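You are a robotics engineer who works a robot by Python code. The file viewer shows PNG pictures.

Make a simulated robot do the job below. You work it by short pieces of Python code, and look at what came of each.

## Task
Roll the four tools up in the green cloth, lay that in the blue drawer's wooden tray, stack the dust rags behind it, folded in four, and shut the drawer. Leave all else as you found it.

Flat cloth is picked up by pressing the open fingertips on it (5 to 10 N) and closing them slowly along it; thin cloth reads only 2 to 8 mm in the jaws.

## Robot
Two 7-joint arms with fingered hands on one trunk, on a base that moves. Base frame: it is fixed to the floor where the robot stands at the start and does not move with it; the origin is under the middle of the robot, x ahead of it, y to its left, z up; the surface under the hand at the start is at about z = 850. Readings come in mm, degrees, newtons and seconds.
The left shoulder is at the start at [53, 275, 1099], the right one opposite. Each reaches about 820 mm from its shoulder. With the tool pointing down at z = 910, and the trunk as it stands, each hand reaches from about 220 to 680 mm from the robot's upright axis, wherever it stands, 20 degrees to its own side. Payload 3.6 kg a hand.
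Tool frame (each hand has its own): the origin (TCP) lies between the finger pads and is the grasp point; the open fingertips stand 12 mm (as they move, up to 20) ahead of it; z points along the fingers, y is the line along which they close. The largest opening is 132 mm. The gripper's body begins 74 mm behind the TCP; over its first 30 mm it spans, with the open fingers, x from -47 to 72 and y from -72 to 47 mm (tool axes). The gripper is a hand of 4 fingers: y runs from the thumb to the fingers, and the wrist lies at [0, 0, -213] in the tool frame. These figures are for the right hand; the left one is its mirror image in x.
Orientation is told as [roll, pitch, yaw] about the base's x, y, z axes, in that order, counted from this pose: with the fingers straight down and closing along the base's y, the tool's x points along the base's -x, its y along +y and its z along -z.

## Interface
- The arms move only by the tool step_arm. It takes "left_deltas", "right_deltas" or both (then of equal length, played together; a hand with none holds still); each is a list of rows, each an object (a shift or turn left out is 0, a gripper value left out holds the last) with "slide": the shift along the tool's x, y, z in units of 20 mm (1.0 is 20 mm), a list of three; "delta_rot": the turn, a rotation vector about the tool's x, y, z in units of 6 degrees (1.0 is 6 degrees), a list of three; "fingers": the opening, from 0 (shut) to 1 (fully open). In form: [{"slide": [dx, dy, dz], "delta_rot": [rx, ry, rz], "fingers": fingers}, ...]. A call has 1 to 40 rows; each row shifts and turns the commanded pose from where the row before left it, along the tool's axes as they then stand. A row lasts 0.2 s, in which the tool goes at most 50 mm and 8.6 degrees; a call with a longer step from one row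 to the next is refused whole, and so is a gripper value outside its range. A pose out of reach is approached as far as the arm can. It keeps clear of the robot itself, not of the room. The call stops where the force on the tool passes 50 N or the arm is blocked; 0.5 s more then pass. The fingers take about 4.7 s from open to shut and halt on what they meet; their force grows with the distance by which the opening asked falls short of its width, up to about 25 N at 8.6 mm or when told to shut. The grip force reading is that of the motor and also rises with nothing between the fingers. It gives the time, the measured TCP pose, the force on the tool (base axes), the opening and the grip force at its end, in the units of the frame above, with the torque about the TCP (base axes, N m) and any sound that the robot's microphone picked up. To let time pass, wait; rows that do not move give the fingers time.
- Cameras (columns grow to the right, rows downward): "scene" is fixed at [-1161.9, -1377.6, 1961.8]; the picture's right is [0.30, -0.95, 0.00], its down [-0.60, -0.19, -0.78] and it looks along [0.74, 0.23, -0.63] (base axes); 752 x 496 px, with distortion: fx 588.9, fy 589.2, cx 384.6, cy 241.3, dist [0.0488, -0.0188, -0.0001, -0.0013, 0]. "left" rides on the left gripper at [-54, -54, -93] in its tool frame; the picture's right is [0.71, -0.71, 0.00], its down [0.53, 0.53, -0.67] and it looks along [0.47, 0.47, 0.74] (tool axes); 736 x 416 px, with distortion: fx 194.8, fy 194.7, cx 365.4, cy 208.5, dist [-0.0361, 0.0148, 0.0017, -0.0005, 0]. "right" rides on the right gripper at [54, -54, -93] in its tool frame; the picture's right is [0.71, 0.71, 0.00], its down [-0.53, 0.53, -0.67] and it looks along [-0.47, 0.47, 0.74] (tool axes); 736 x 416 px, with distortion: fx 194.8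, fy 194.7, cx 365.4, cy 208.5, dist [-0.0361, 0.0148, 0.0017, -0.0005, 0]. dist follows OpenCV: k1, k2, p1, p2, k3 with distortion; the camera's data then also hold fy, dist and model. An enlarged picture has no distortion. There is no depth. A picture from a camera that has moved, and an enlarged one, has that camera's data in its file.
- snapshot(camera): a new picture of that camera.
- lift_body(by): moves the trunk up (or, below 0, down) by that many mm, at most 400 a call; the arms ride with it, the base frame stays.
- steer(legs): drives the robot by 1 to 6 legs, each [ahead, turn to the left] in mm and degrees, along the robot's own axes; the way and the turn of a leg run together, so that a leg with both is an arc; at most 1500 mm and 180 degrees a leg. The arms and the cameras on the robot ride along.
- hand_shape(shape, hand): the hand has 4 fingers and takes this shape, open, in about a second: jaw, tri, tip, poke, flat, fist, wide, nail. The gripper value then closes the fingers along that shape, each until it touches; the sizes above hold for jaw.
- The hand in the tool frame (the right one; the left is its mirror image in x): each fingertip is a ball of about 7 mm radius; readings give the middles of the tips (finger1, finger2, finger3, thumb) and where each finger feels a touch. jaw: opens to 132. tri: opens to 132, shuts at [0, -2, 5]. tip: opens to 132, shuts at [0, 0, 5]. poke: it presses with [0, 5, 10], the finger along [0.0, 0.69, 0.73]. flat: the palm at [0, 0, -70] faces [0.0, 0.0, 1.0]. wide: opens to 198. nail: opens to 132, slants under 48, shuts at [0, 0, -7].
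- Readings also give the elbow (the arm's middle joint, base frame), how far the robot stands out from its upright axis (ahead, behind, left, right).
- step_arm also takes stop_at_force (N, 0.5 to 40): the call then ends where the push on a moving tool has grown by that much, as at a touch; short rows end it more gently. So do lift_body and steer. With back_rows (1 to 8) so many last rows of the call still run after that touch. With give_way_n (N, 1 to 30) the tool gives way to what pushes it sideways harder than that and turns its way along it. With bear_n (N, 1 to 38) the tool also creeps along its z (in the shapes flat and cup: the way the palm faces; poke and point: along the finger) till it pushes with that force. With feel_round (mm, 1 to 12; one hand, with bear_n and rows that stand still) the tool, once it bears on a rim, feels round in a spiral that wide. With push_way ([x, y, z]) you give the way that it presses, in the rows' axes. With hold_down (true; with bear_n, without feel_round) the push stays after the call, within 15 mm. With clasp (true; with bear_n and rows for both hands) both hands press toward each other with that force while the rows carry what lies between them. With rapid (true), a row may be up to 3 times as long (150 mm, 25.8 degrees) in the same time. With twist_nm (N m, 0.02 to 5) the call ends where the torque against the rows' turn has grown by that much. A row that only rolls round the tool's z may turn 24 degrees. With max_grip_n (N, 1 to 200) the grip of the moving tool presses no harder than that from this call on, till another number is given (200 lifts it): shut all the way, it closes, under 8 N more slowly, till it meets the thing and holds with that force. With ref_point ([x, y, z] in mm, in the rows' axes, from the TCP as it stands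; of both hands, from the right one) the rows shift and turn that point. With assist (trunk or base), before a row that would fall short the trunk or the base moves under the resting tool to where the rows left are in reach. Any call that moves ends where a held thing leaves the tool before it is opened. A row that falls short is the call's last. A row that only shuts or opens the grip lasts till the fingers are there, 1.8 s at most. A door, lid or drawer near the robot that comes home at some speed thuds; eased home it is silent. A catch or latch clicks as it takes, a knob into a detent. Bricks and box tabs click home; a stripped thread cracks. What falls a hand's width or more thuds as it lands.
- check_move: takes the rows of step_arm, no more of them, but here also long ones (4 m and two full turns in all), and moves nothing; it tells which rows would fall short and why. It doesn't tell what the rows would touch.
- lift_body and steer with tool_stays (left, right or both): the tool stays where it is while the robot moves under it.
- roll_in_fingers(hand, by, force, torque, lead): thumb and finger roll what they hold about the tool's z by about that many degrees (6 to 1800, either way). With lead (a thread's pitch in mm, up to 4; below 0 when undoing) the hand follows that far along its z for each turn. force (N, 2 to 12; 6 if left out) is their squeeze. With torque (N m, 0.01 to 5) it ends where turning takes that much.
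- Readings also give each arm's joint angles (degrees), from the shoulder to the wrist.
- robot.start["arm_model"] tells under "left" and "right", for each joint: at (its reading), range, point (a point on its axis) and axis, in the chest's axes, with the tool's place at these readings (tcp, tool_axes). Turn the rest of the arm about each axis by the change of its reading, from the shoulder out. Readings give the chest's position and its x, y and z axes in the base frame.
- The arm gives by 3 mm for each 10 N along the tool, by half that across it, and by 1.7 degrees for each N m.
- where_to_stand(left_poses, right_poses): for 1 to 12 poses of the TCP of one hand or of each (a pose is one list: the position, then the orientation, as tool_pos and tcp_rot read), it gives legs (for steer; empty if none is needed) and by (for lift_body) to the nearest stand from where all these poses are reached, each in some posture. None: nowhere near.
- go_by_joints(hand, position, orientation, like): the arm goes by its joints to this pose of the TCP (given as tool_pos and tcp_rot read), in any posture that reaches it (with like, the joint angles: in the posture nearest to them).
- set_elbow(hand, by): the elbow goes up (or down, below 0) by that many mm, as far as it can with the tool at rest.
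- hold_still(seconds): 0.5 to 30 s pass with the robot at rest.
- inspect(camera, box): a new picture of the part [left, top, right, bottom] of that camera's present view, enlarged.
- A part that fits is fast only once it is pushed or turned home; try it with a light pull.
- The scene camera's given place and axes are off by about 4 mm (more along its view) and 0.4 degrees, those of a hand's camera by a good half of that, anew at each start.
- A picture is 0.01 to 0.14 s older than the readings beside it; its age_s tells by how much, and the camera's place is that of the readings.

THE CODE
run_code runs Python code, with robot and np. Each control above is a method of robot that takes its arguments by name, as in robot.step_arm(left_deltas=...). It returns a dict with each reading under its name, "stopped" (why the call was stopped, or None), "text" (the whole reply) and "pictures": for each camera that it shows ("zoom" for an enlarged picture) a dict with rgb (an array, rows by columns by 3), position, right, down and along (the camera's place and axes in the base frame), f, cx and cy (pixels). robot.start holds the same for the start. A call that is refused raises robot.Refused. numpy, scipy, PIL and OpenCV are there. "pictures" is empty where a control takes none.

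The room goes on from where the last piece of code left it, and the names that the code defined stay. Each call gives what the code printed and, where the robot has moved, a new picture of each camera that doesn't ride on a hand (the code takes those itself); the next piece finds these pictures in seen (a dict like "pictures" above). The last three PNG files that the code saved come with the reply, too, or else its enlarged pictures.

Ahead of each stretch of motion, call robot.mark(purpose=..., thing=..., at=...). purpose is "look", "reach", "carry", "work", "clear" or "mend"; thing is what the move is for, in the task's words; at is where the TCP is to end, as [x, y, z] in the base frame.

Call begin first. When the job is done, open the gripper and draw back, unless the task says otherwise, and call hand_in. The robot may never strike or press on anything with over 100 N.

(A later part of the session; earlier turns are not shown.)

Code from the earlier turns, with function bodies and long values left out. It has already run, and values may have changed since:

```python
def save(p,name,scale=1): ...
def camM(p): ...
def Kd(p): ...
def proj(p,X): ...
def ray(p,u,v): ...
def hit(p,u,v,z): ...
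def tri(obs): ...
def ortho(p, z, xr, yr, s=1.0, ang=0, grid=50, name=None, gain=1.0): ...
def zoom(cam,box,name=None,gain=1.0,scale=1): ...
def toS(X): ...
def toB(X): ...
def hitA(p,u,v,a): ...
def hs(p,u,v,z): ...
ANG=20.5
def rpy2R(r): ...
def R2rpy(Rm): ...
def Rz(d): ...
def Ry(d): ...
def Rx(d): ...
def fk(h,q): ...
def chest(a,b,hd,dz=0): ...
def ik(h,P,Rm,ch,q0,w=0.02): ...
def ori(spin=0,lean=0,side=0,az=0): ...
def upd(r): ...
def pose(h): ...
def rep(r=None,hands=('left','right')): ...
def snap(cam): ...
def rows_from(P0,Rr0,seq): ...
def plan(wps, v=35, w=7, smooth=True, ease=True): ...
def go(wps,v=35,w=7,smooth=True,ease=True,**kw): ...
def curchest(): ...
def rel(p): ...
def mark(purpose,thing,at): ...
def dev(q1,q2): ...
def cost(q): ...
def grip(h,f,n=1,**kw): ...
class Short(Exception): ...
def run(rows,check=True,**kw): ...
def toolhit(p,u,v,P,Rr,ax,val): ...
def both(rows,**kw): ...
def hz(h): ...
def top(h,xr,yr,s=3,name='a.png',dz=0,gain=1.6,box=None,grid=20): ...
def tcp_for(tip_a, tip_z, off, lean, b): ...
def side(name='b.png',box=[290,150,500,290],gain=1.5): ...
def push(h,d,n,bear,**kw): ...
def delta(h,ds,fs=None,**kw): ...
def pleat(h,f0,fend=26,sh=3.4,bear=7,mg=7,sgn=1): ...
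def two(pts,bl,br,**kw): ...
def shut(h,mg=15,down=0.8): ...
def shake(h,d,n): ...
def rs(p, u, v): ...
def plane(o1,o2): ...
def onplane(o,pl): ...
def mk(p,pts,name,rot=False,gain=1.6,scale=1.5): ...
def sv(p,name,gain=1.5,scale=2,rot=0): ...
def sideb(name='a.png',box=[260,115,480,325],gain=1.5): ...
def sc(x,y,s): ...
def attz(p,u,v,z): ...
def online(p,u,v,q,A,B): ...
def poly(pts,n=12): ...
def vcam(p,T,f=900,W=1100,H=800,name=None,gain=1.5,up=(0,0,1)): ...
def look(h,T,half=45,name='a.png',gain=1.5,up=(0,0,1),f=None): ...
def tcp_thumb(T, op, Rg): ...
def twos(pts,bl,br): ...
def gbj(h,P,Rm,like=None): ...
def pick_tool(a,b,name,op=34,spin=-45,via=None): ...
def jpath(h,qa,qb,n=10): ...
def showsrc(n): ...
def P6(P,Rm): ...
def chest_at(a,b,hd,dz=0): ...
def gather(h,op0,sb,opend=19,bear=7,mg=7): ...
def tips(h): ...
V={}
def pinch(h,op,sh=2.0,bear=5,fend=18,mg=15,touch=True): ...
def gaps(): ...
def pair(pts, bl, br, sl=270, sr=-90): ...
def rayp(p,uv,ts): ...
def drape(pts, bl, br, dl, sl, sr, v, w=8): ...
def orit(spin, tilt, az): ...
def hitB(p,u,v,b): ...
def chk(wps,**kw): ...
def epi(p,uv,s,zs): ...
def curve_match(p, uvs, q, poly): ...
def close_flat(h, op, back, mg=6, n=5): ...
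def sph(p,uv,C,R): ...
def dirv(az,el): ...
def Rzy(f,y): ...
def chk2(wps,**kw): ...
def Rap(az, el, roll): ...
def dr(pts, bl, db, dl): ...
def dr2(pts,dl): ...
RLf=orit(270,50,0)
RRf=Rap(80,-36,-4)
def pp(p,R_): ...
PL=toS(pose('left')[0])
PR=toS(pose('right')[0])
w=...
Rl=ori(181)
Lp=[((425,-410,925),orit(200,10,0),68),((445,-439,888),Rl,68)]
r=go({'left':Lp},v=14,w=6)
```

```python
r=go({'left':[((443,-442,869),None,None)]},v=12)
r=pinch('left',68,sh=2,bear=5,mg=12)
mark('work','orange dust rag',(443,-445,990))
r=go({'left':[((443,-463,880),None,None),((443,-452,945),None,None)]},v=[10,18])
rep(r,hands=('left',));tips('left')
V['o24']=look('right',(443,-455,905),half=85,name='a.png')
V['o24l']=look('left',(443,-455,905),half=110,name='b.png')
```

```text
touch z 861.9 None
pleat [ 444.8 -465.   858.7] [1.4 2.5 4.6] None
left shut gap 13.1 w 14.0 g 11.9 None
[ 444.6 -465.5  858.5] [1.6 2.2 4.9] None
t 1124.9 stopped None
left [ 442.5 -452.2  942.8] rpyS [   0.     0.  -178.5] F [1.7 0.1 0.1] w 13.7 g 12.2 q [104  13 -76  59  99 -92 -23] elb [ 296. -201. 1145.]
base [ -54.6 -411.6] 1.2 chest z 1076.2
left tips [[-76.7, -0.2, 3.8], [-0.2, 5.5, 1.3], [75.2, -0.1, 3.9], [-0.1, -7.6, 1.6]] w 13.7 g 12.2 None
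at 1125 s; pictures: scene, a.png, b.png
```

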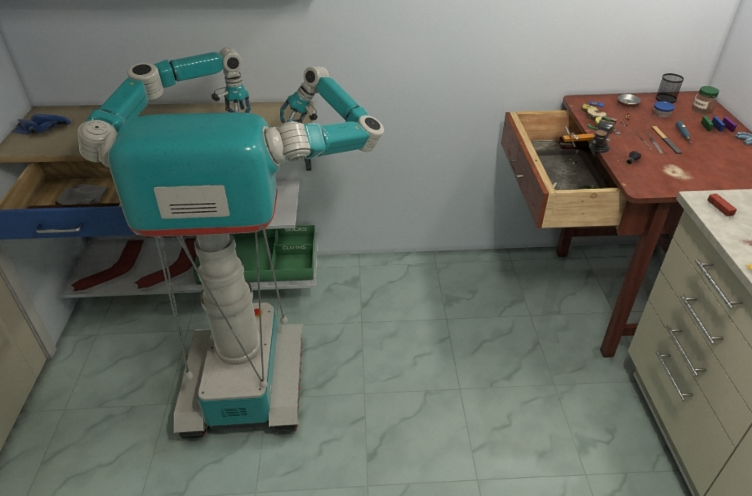

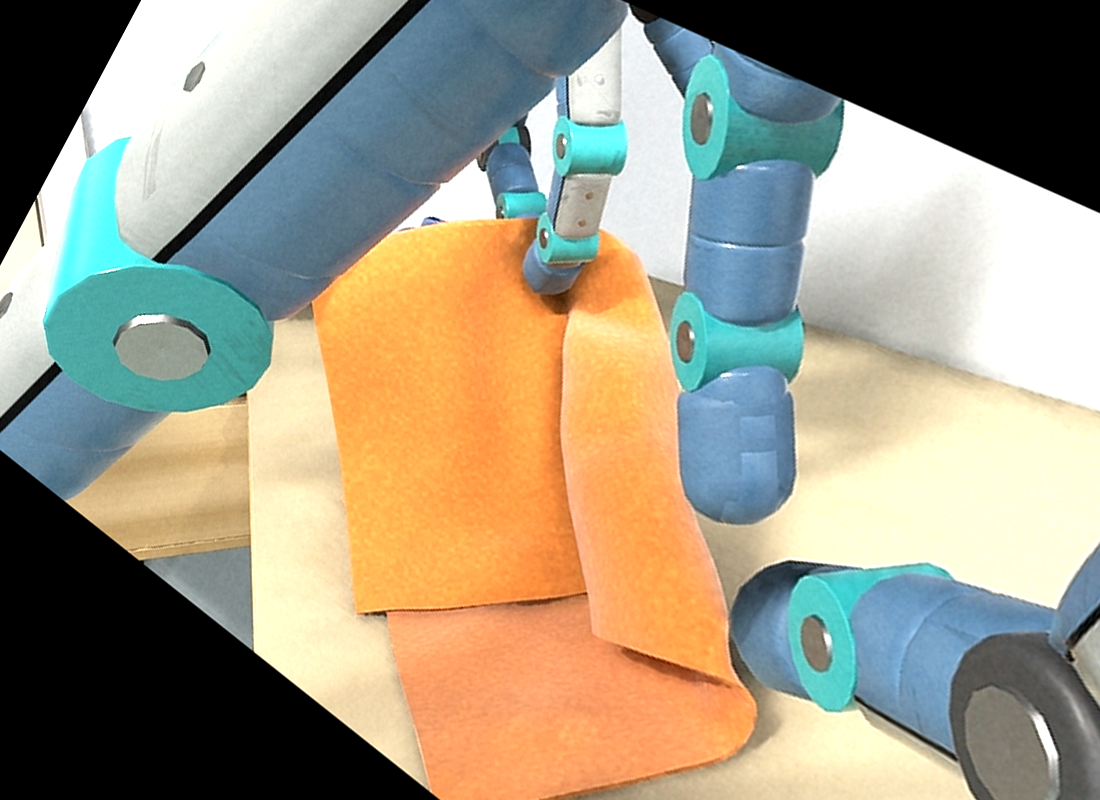

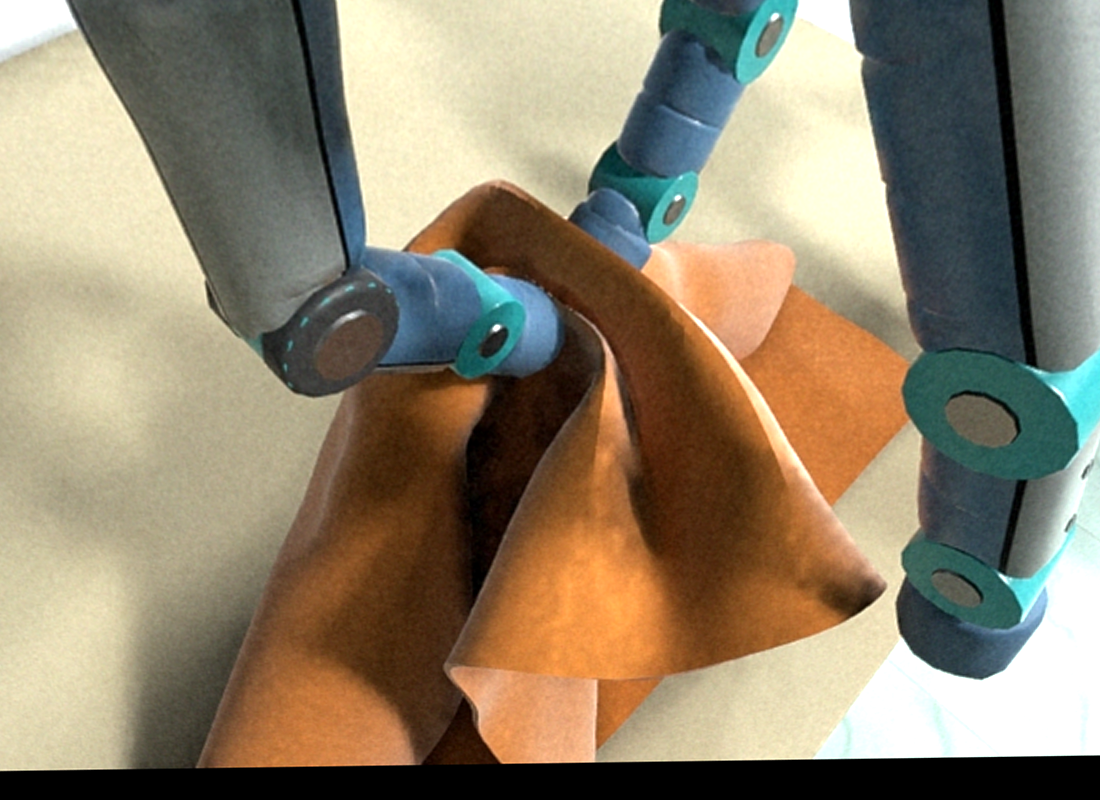

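```python
p=snap('left');V['o25l']=p
q=vcam(p,(420,-410,880),f=520,name='a.png',gain=1.5,up=(0,0,1));V['o25v']=q
V['o25']=look('right',(430,-480,880),half=75,name='b.png')
V['s46']=zoom('scene',[170,80,290,160],'c.png',gain=1.5)
print(toS(p['position']))
```

```text
[ 387.4 -400.8 1036. ]
at 1125 s; pictures: a.png, b.png, c.png
```

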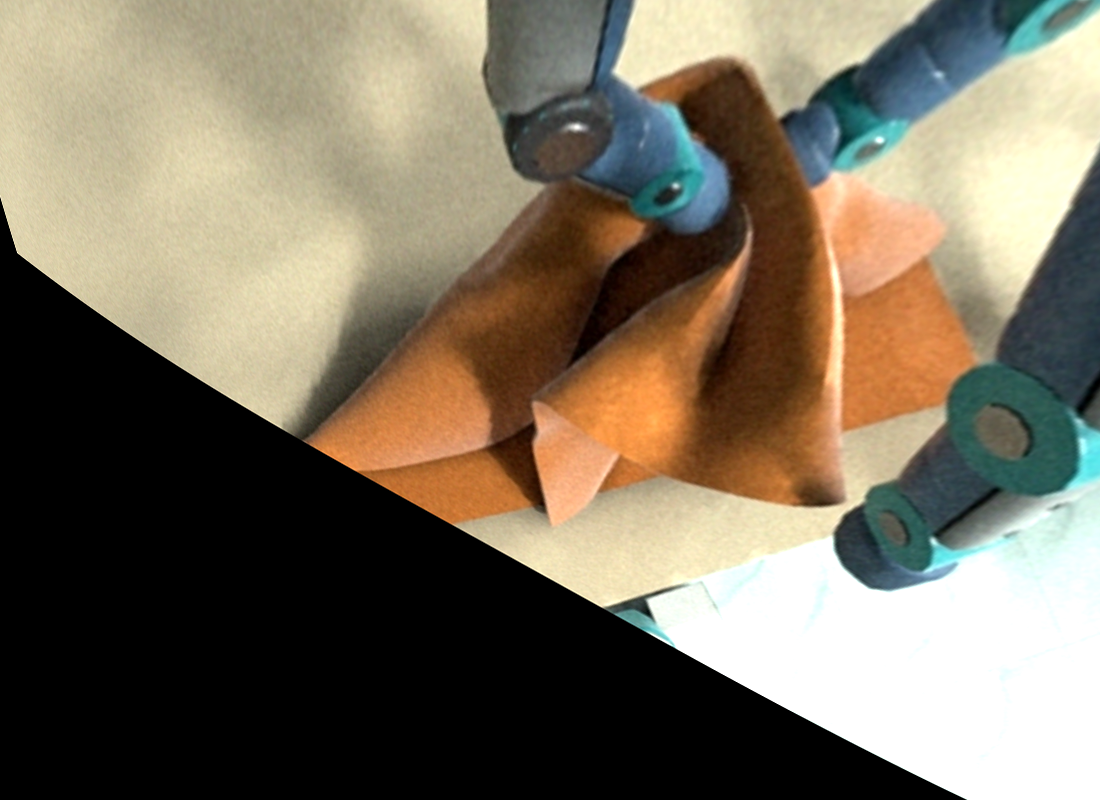

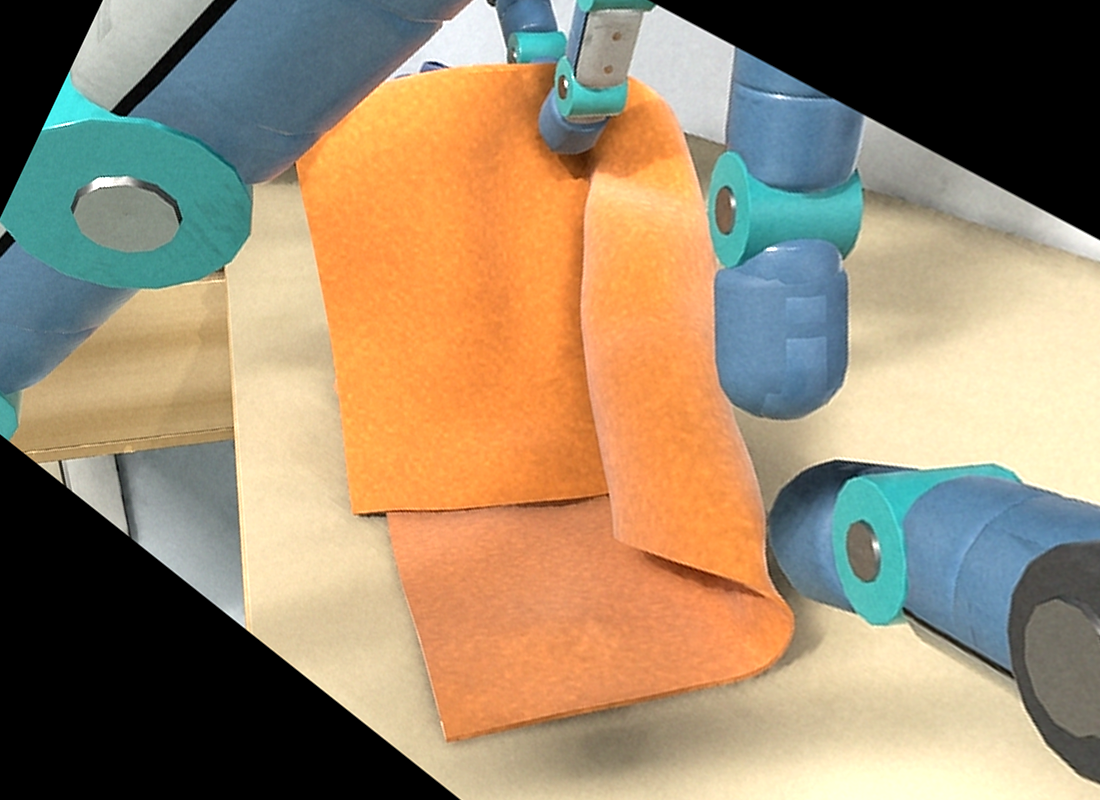

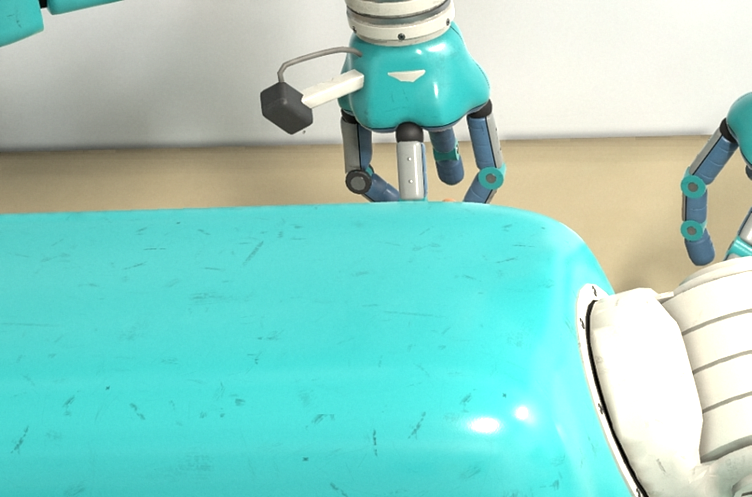

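```python
p=V['o25'];q=V['o25v']
print('B',hs(p,355,513,855).round(),'edge',hs(p,605,495,856).round(),'tube',hs(p,615,541,860).round(),'C',hs(p,448,739,854).round(),hs(p,770,668,854).round())
print('A',[hs(q,555,525,z).round() for z in (852,865,880)],'wave',[hs(q,533,402,z).round() for z in (880,895,910)])
print('ridge end',[hs(q,845,497,z).round() for z in (920,935,950)])
print('right panel edge',hitB(p,297,165,-455).round(),hitB(p,500,65,-452).round())
print('lower front',hs(q,458,523,850).round(),hs(q,850,430,850).round(),'left tube',hs(q,360,470,855).round(),hs(q,305,440,855).round())
ortho(V['o25l'],852,(330,560),(-600,-280),3,ang=ANG,name='a.png',gain=1.5,grid=20)
```

```text
B [ 378. -480.  855.] edge [ 442. -491.  856.] tube [ 433. -520.  860.] C [ 384. -569.  854.] [ 449. -567.  854.]
A [array([ 383., -401.,  852.]), array([ 383., -401.,  865.]), array([ 384., -401.,  880.])] wave [array([ 421., -405.,  880.]), array([ 418., -404.,  895.]), array([ 414., -404.,  910.])]
ridge end [array([ 373., -464.,  920.]), array([ 375., -456.,  935.]), array([ 377., -448.,  950.])]
right panel edge [ 373. -455.  939.] [ 425. -452.  961.]
lower front [ 393. -369.  850.] [ 386. -513.  850.] left tube [ 419. -341.  855.] [ 435. -325.  855.]
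at 1125 s; pictures: a.png
```

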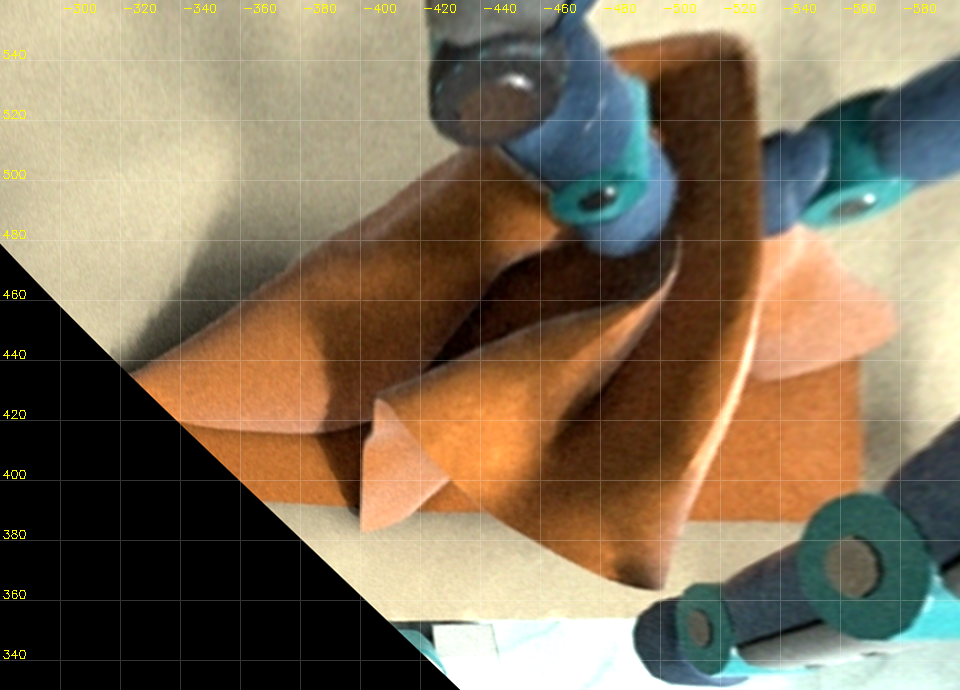

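```python
mark('mend','orange dust rag',(403,-552,866))
RLm=orit(181,18,270);RRm=orit(0,42,90)
w={'left':[((443,-432,930),orit(181,10,270),None),((443,-420,914),RLm,None)],'right':[((408,-560,925),RRm,0),((402,-490,905),RRm,0)]}
print(chk2(w,v=20,w=6))
r=go(w,v=20,w=6,max_grip_n=12)
rep(r);tips('right');tips('left')
V['o26']=look('right',(410,-465,870),half=100,name='a.png')
V['o26l']=vcam(snap('left'),(420,-430,880),f=520,name='b.png',gain=1.5,up=(0,0,1))
```

```text
(9, 'every row is in reach')
t 1127.6 stopped None
left [ 443.6 -419.7  914.1] rpyS [  17.9   -0.5 -179.1] F [1.8 0.3 0.6] w 13.7 g 11.5 q [ 93  29 -71  79  99 -76 -22] elb [ 305. -100. 1107.]
right [ 401.4 -489.   905.5] rpyS [42.   0.2 -0.1] F [-0.9  0.9  1.7] w 0.0 g 3.0 q [ 53  42 -33 107  89 -78 -28] elb [ 241. -845.  952.]
base [ -54.6 -411.6] 1.2 chest z 1074.0
right tips [[88.2, -0.4, -2.0], [0.3, 4.1, 4.8], [-87.4, 0.1, -1.2], [-0.3, -6.3, 5.4]] w 0.0 g 3.0 None
left tips [[-76.7, -0.2, 3.8], [-0.2, 5.5, 1.3], [75.2, -0.1, 3.9], [-0.1, -7.6, 1.6]] w 13.7 g 11.5 None
at 1128 s; pictures: scene, a.png, b.png
```

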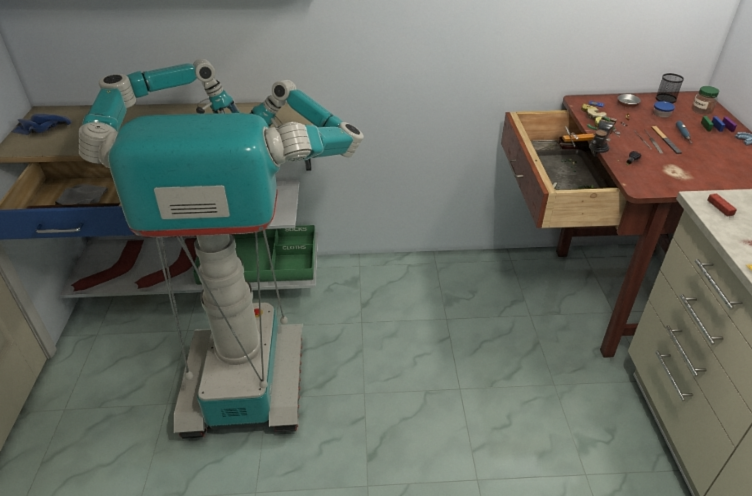

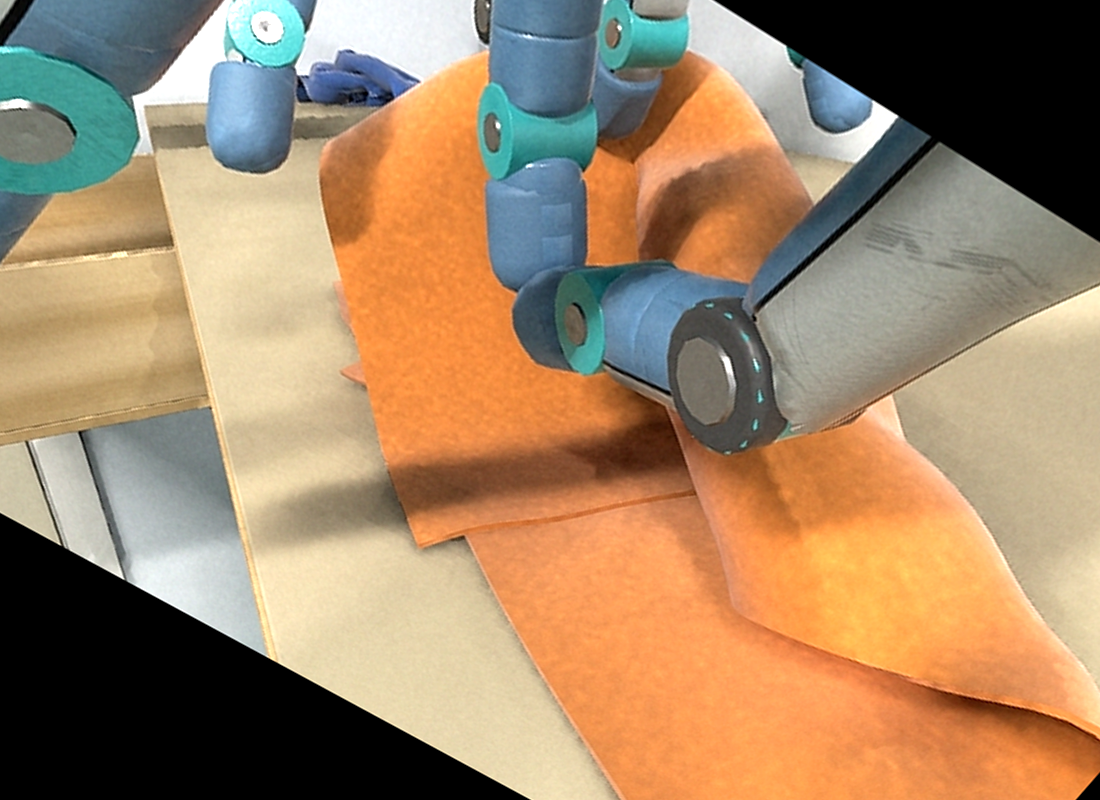

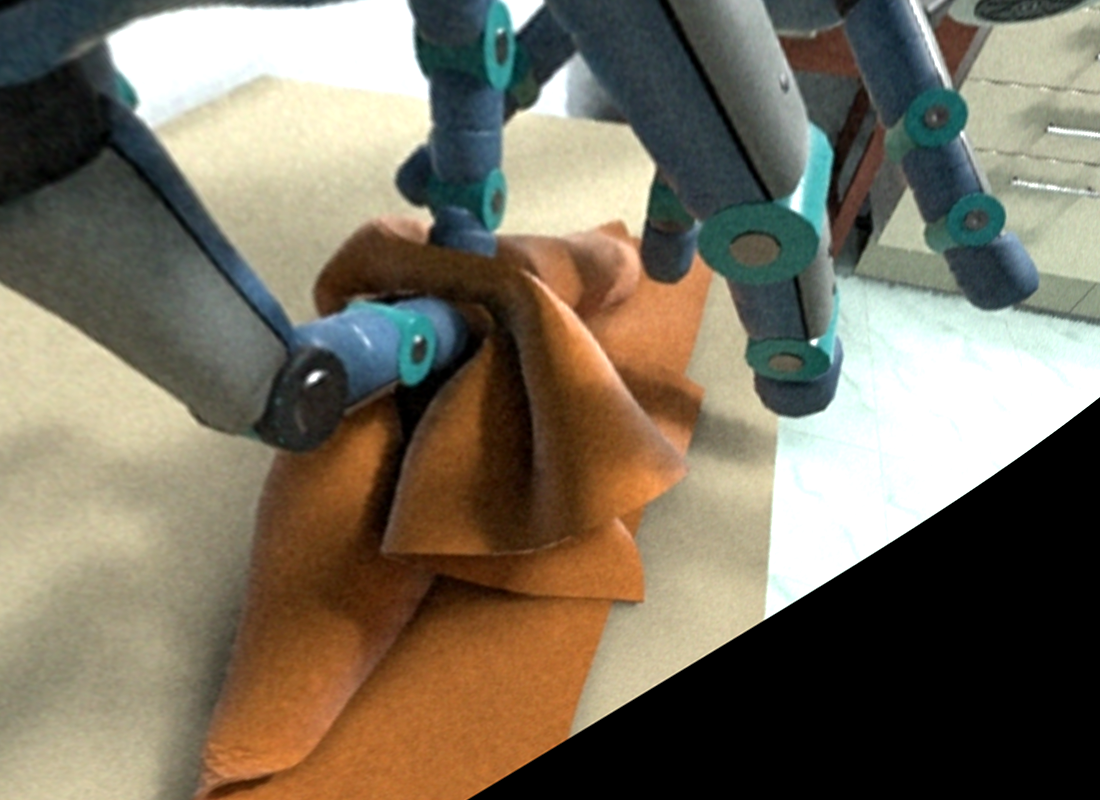

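```python
p=V['o26'];B=hs(p,420,547,855);print(B.round(),hs(p,690,494,857).round(),hs(p,467,538,855).round())
T=np.array([397,B[1]+13,878])
r=go({'right':[((398,B[1]+6,890),None,None),(T,None,None)]},v=12)
r=delta('right',[[0,0,-3]]*6,stop_at_force=2)
rep(r,hands=('right',))
P,Rr=pose('right');pw=(Rr.T@np.array([0,0,-1.])).tolist()
rows=plan({'right':[(toS(P)+np.array([0,-28,0]),None,None)]},v=6)
r=upd(robot.step_arm(right_deltas=[{}]*2+rows['right_deltas'],bear_n=3,push_way=pw))
rep(r)
V['o27']=look('right',(410,-490,865),half=100,name='a.png')
V['o27l']=vcam(snap('left'),(420,-450,880),f=520,name='b.png',gain=1.5,up=(0,0,1))
```

```text
[ 377. -480.  855.] [ 428. -490.  857.] [ 385. -482.  855.]
t 1130.6 stopped stopped in row 5 (right hand): the force on the tool changed by as much as was asked; the commanded pose now lies on the row's line, as far along as the tool got
right [ 397.4 -468.1  868. ] rpyS [42.   0.2 -0.1] F [-0.8  0.7  2.2] w 0.0 g 12.5 q [ 50  39 -37 106  84 -75 -29] elb [ 237. -833.  933.]
base [ -54.6 -411.6] 1.2 chest z 1074.0
t 1132.6 stopped None
left [ 443.5 -420.   914. ] rpyS [  17.9   -0.5 -179.1] F [ 1.4 -0.4  0.3] w 13.7 g 12.0 q [ 93  29 -71  79  99 -76 -22] elb [ 306. -101. 1107.]
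right [ 397.1 -496.3  867.6] rpyS [42.1  0.2 -0.1] F [-0.7  1.8  3.2] w 0.0 g 11.8 q [ 48  43 -35 107  87 -76 -32] elb [ 225. -853.  934.]
base [ -54.6 -411.6] 1.2 chest z 1074.0
at 1133 s; pictures: scene, a.png, b.png
```

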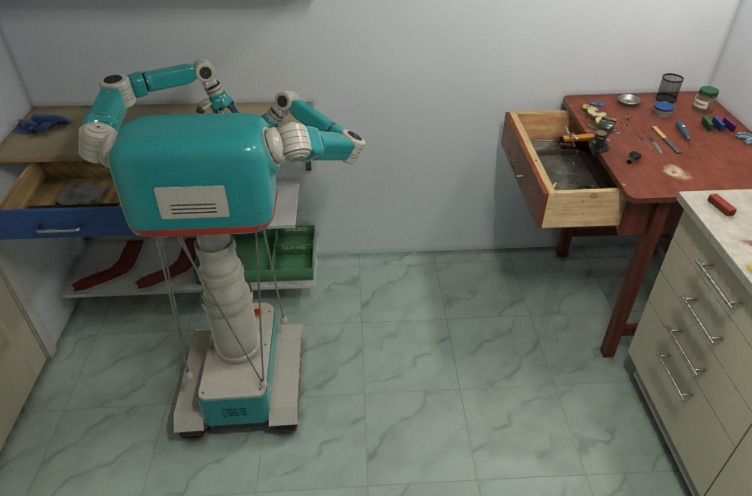

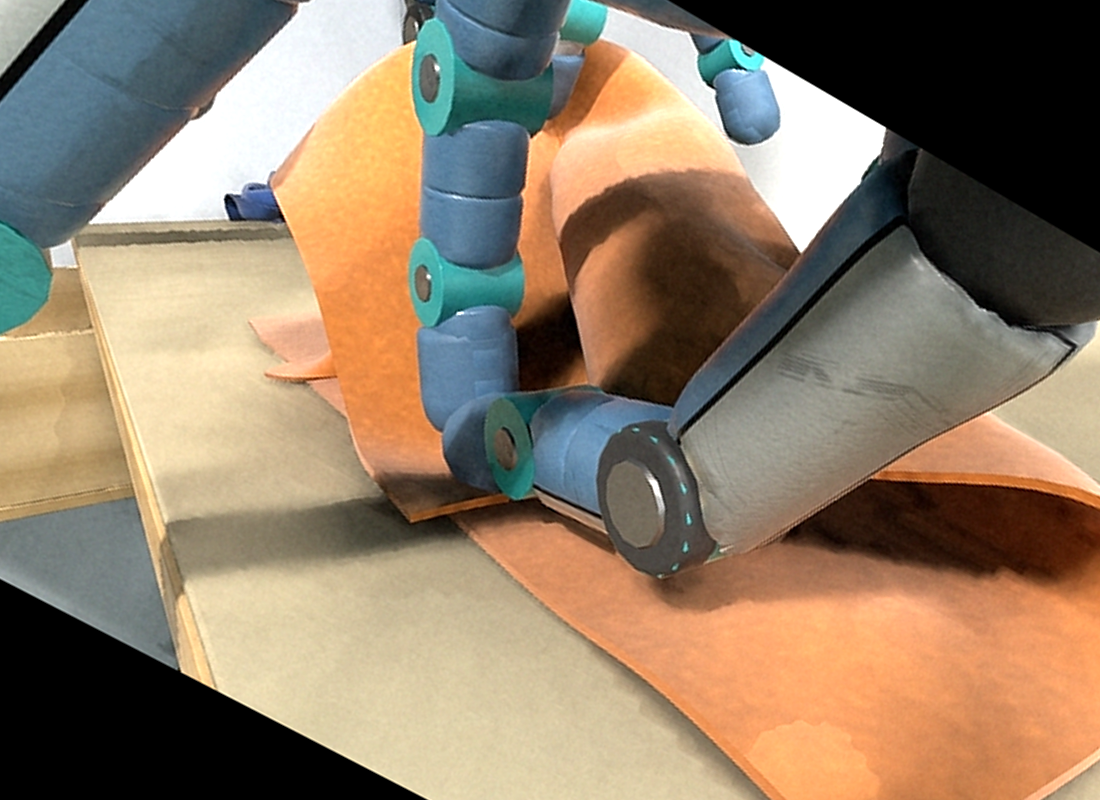

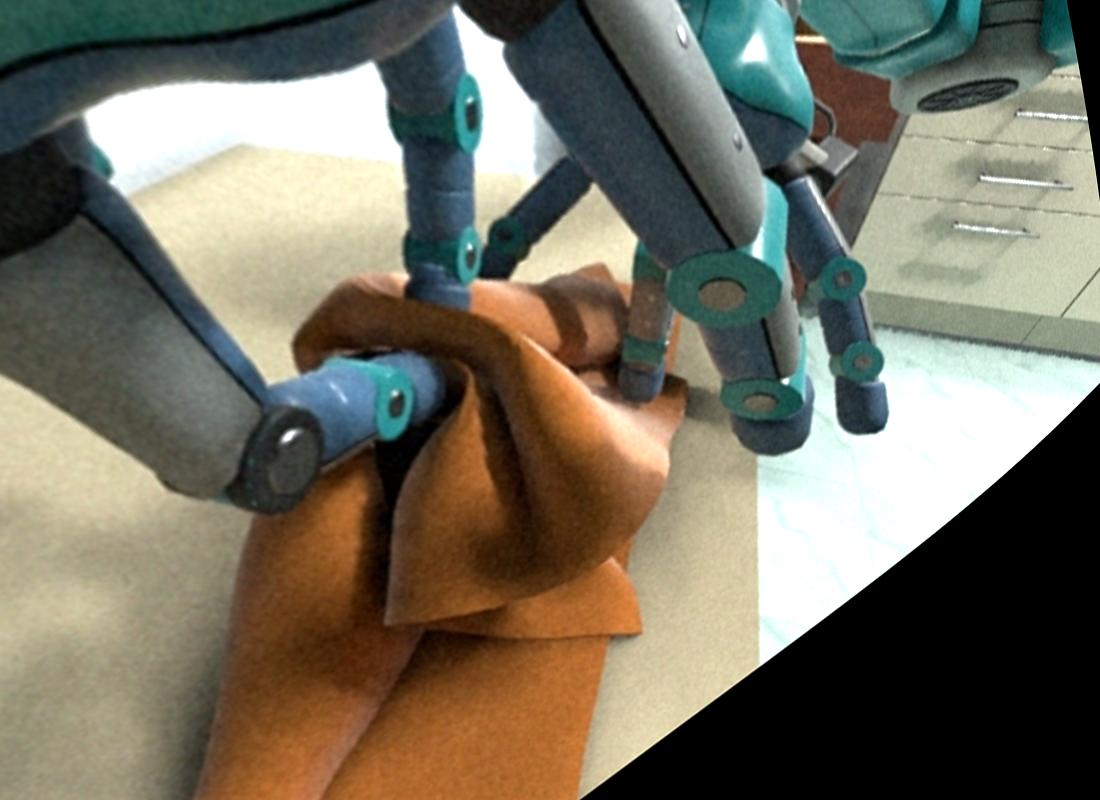

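```python
p=V['o27'];print('B',hs(p,411,521,855).round())
w={'left':[((442,-445,900),orit(181,15,270),None),((440,-458,890),orit(181,13,270),None)],'right':[((397,-516,867.2),None,None),((397,-530,867.2),None,None)]}
r=go(w,v=8,w=6,smooth=False)
rep(r)
V['o28']=look('right',(410,-520,865),half=120,name='a.png')
V['o28l']=vcam(snap('left'),(420,-470,870),f=520,name='b.png',gain=1.5,up=(0,0,1))
```

```text
B [ 380. -503.  855.]
t 1134.6 stopped None
left [ 440.1 -457.8  890.4] rpyS [  13.1   -0.3 -179.1] F [1.9 0.5 0.5] w 13.7 g 11.7 q [ 95  20 -74  71  97 -77 -21] elb [ 307. -152. 1102.]
right [ 397.7 -530.4  867.4] rpyS [42.   0.2 -0.1] F [-0.8  1.8  3.2] w 0.0 g 12.3 q [ 45  47 -32 108  90 -76 -36] elb [ 210. -874.  937.]
base [ -54.6 -411.6] 1.2 chest z 1074.0
at 1135 s; pictures: scene, a.png, b.png
```

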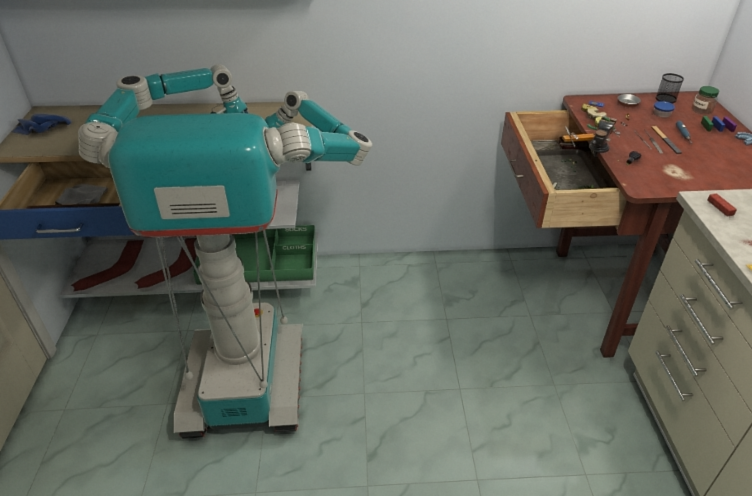

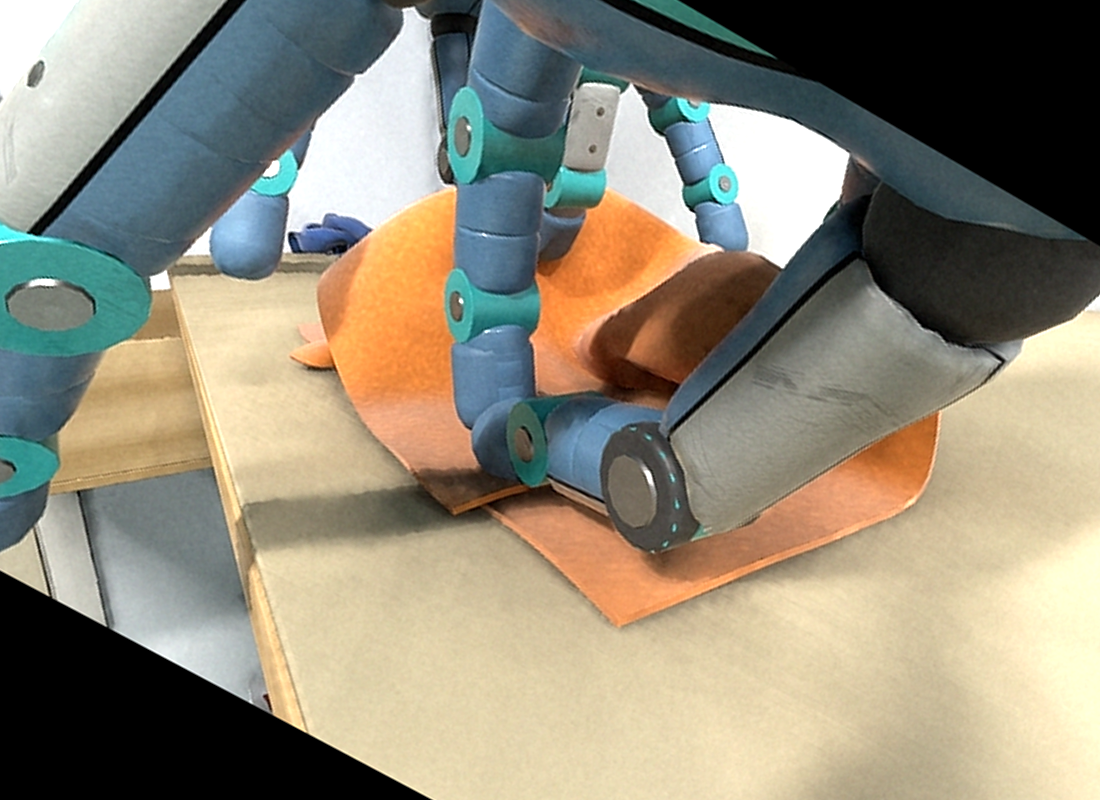

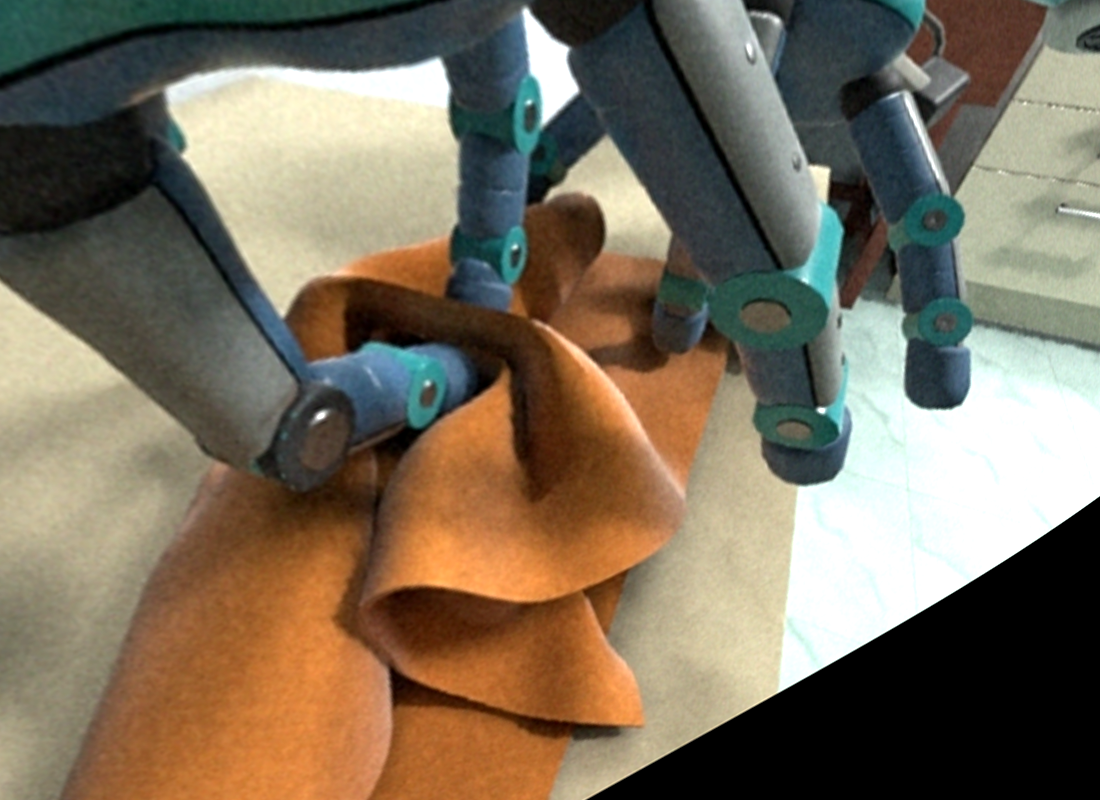

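```python
p=V['o28'];B=hs(p,454,514,855);C=hs(p,619,626,854);print('B',B.round(),'C',C.round())
d=C[1]-B[1]
w={'left':[((443,-484,874),orit(181,8,270),None)],'right':[((401,-530.4+d,867.2),None,None)]}
r=go(w,v=8,w=6,smooth=False)
r=upd(robot.step_arm(left_deltas=[{'fingers':22/132}]*2))
mark('mend','orange dust rag',(395,-410,880))
r=go({'left':[((441,-480,905),None,None),((415,-425,925),orit(190,20,270),10)]},v=18)
rep(r)
V['o29']=look('right',(410,-500,865),half=120,name='a.png')
V['o29l']=vcam(snap('left'),(420,-430,865),f=620,name='b.png',gain=1.5,up=(0,0,1))
```

```text
B [ 380. -541.  855.] C [ 386. -577.  854.]
t 1139.1 stopped None
left [ 414.5 -424.4  924.7] rpyS [  19.8   -3.5 -170.4] F [1.9 0.  0.5] w 8.6 g 0.1 q [ 92  32 -70  88  98 -74  -7] elb [ 304.  -85. 1110.]
right [ 401.1 -567.   867.5] rpyS [41.9  0.2 -0.1] F [-0.9  0.9  3.6] w 0.0 g 11.5 q [ 43  51 -28 107  94 -78 -41] elb [ 194. -894.  942.]
base [ -54.6 -411.6] 1.2 chest z 1074.0
at 1139 s; pictures: scene, a.png, b.png
```

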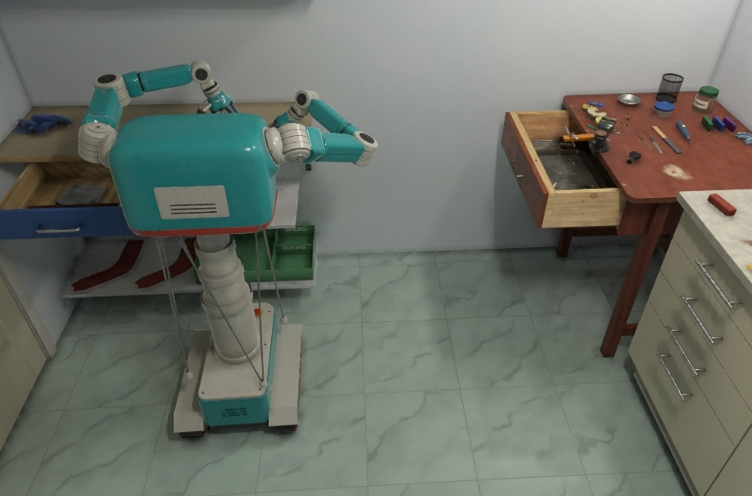

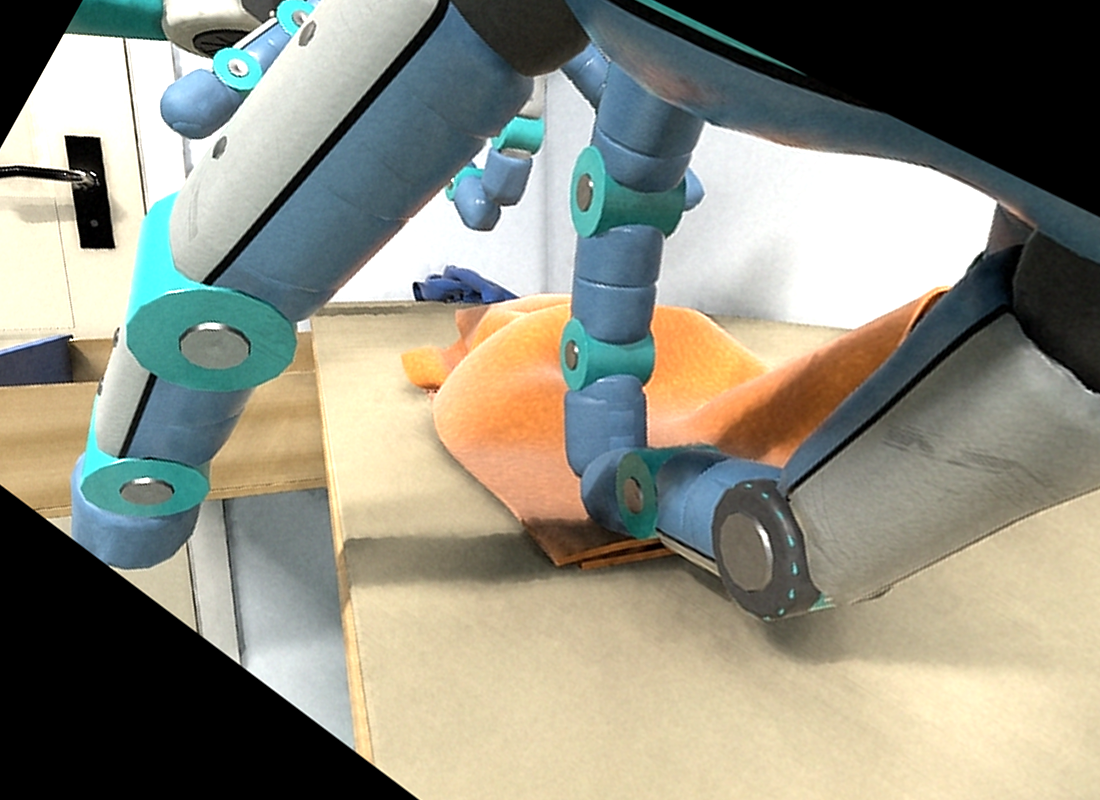

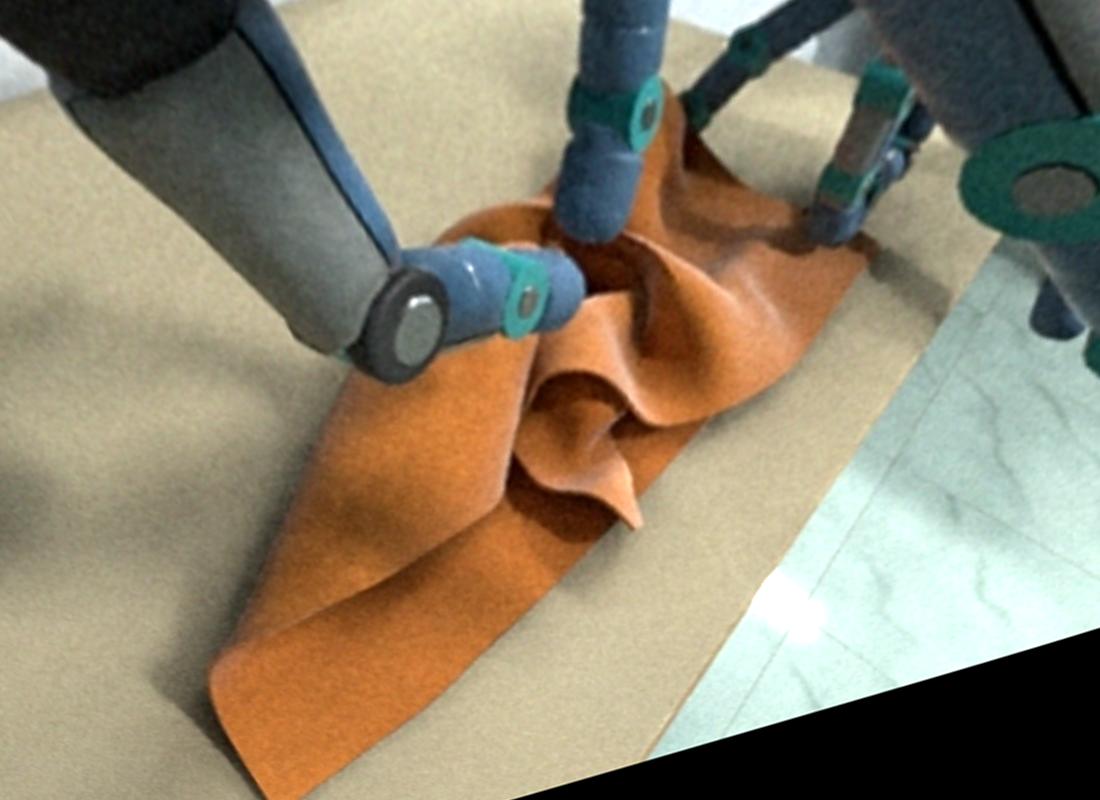

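```python
p=V['o29'];q=V['o29l']
X,e=tri([(p,402,353),(q,640,527)]);print('A',toS(X).round(),e)
V['o30l']=look('left',(395,-420,865),half=45,name='a.png')
V['o30']=look('right',(395,-420,865),half=30,name='b.png')
for z in (855,865,875): print(z,[hs(q,*uv,z).round() for uv in [(640,527),(590,492),(545,488),(515,455)]])
print(hs(q,212,680,858).round(),hs(q,270,798,851).round(),hs(q,500,500,865).round())
```

```text
A [ 379. -414.  869.] [0.9838492662028246, 0.983849266202887]
855 [array([ 381., -420.,  855.]), array([ 397., -420.,  855.]), array([ 407., -413.,  855.]), array([ 420., -415.,  855.])]
865 [array([ 379., -416.,  865.]), array([ 394., -415.,  865.]), array([ 403., -409.,  865.]), array([ 415., -411.,  865.])]
875 [array([ 377., -411.,  875.]), array([ 391., -411.,  875.]), array([ 399., -405.,  875.]), array([ 410., -407.,  875.])]
[ 428. -331.  858.] [ 403. -326.  851.] [ 409. -399.  865.]
at 1139 s; pictures: a.png, b.png
```

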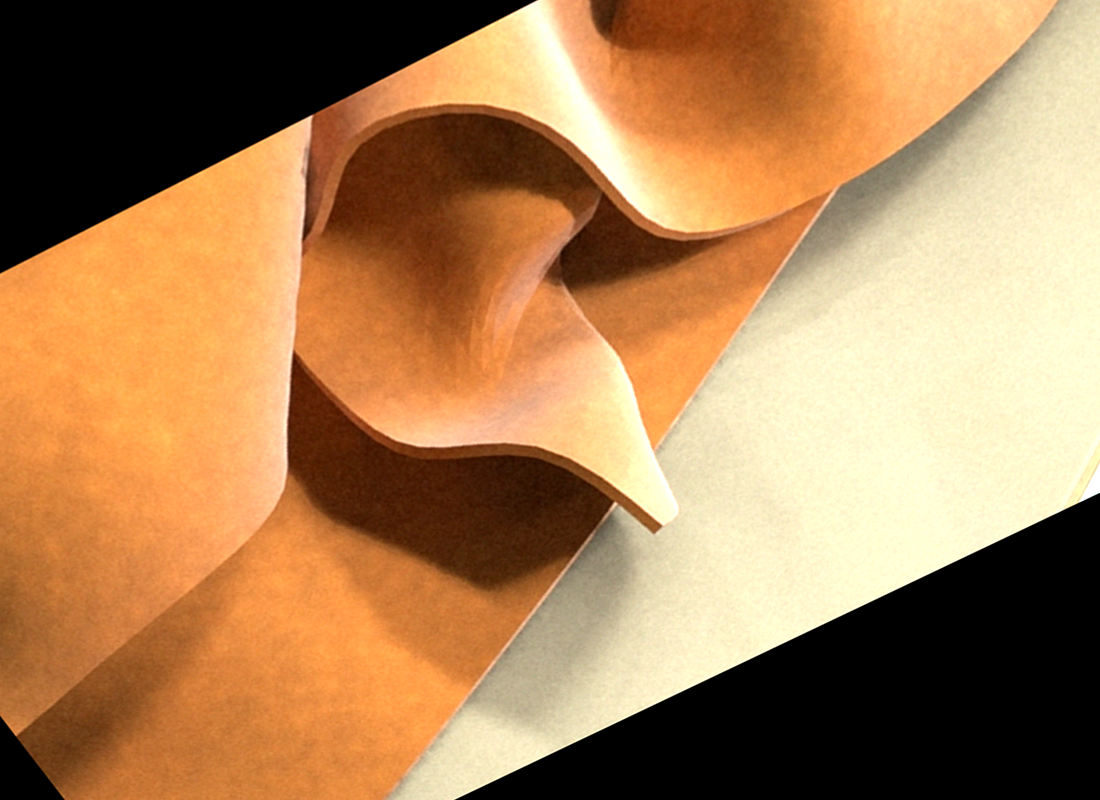

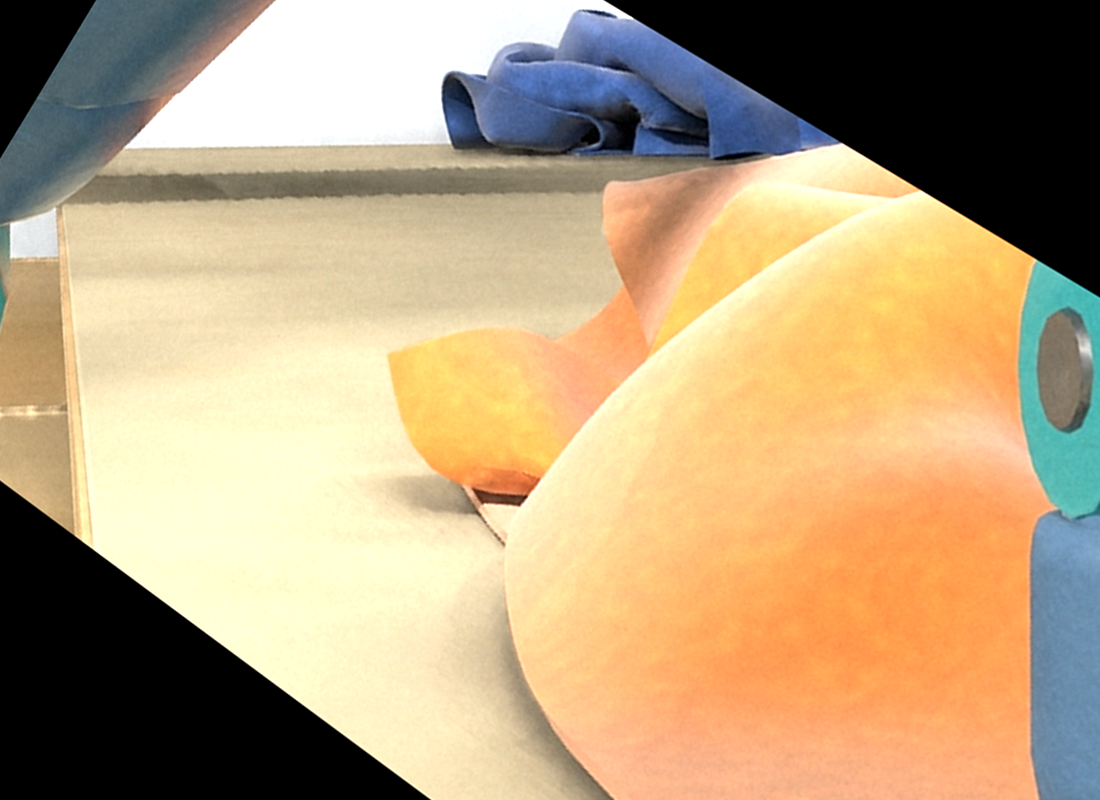

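```python
Rl=orit(192,40,282)
T0=tcp_thumb((384,-385,866),20,Rl);T1=tcp_thumb((389,-412,860),20,Rl);print(T0,T1)
mark('mend','orange dust rag',T1)
r=go({'left':[((392,-392,905),Rl,20),(T0,Rl,20),(T1,Rl,20)]},v=[14,12,8],w=6)
rep(r,hands=('left',));tips('left')
V['o31l']=look('left',(390,-420,868),half=60,name='a.png')
V['o31']=look('right',(395,-420,868),half=35,name='b.png')
```

```text
[ 386.2 -395.2  880. ] [ 391.2 -422.2  874. ]
t 1141.6 stopped None
left [ 391.7 -422.5  874.2] rpyS [  40.     0.  -168.2] F [ 1.9 -0.1  0.7] w 19.8 g 0.1 q [ 76  41 -70 107  81 -50   1] elb [ 280.  -12. 1043.]
base [ -54.6 -411.6] 1.2 chest z 1074.7
left tips [[-95.8, 0.4, -8.6], [0.0, 16.7, 4.9], [95.4, -0.1, -10.2], [-0.3, -17.1, 5.0]] w 19.8 g 0.1 None
at 1142 s; pictures: scene, a.png, b.png
```

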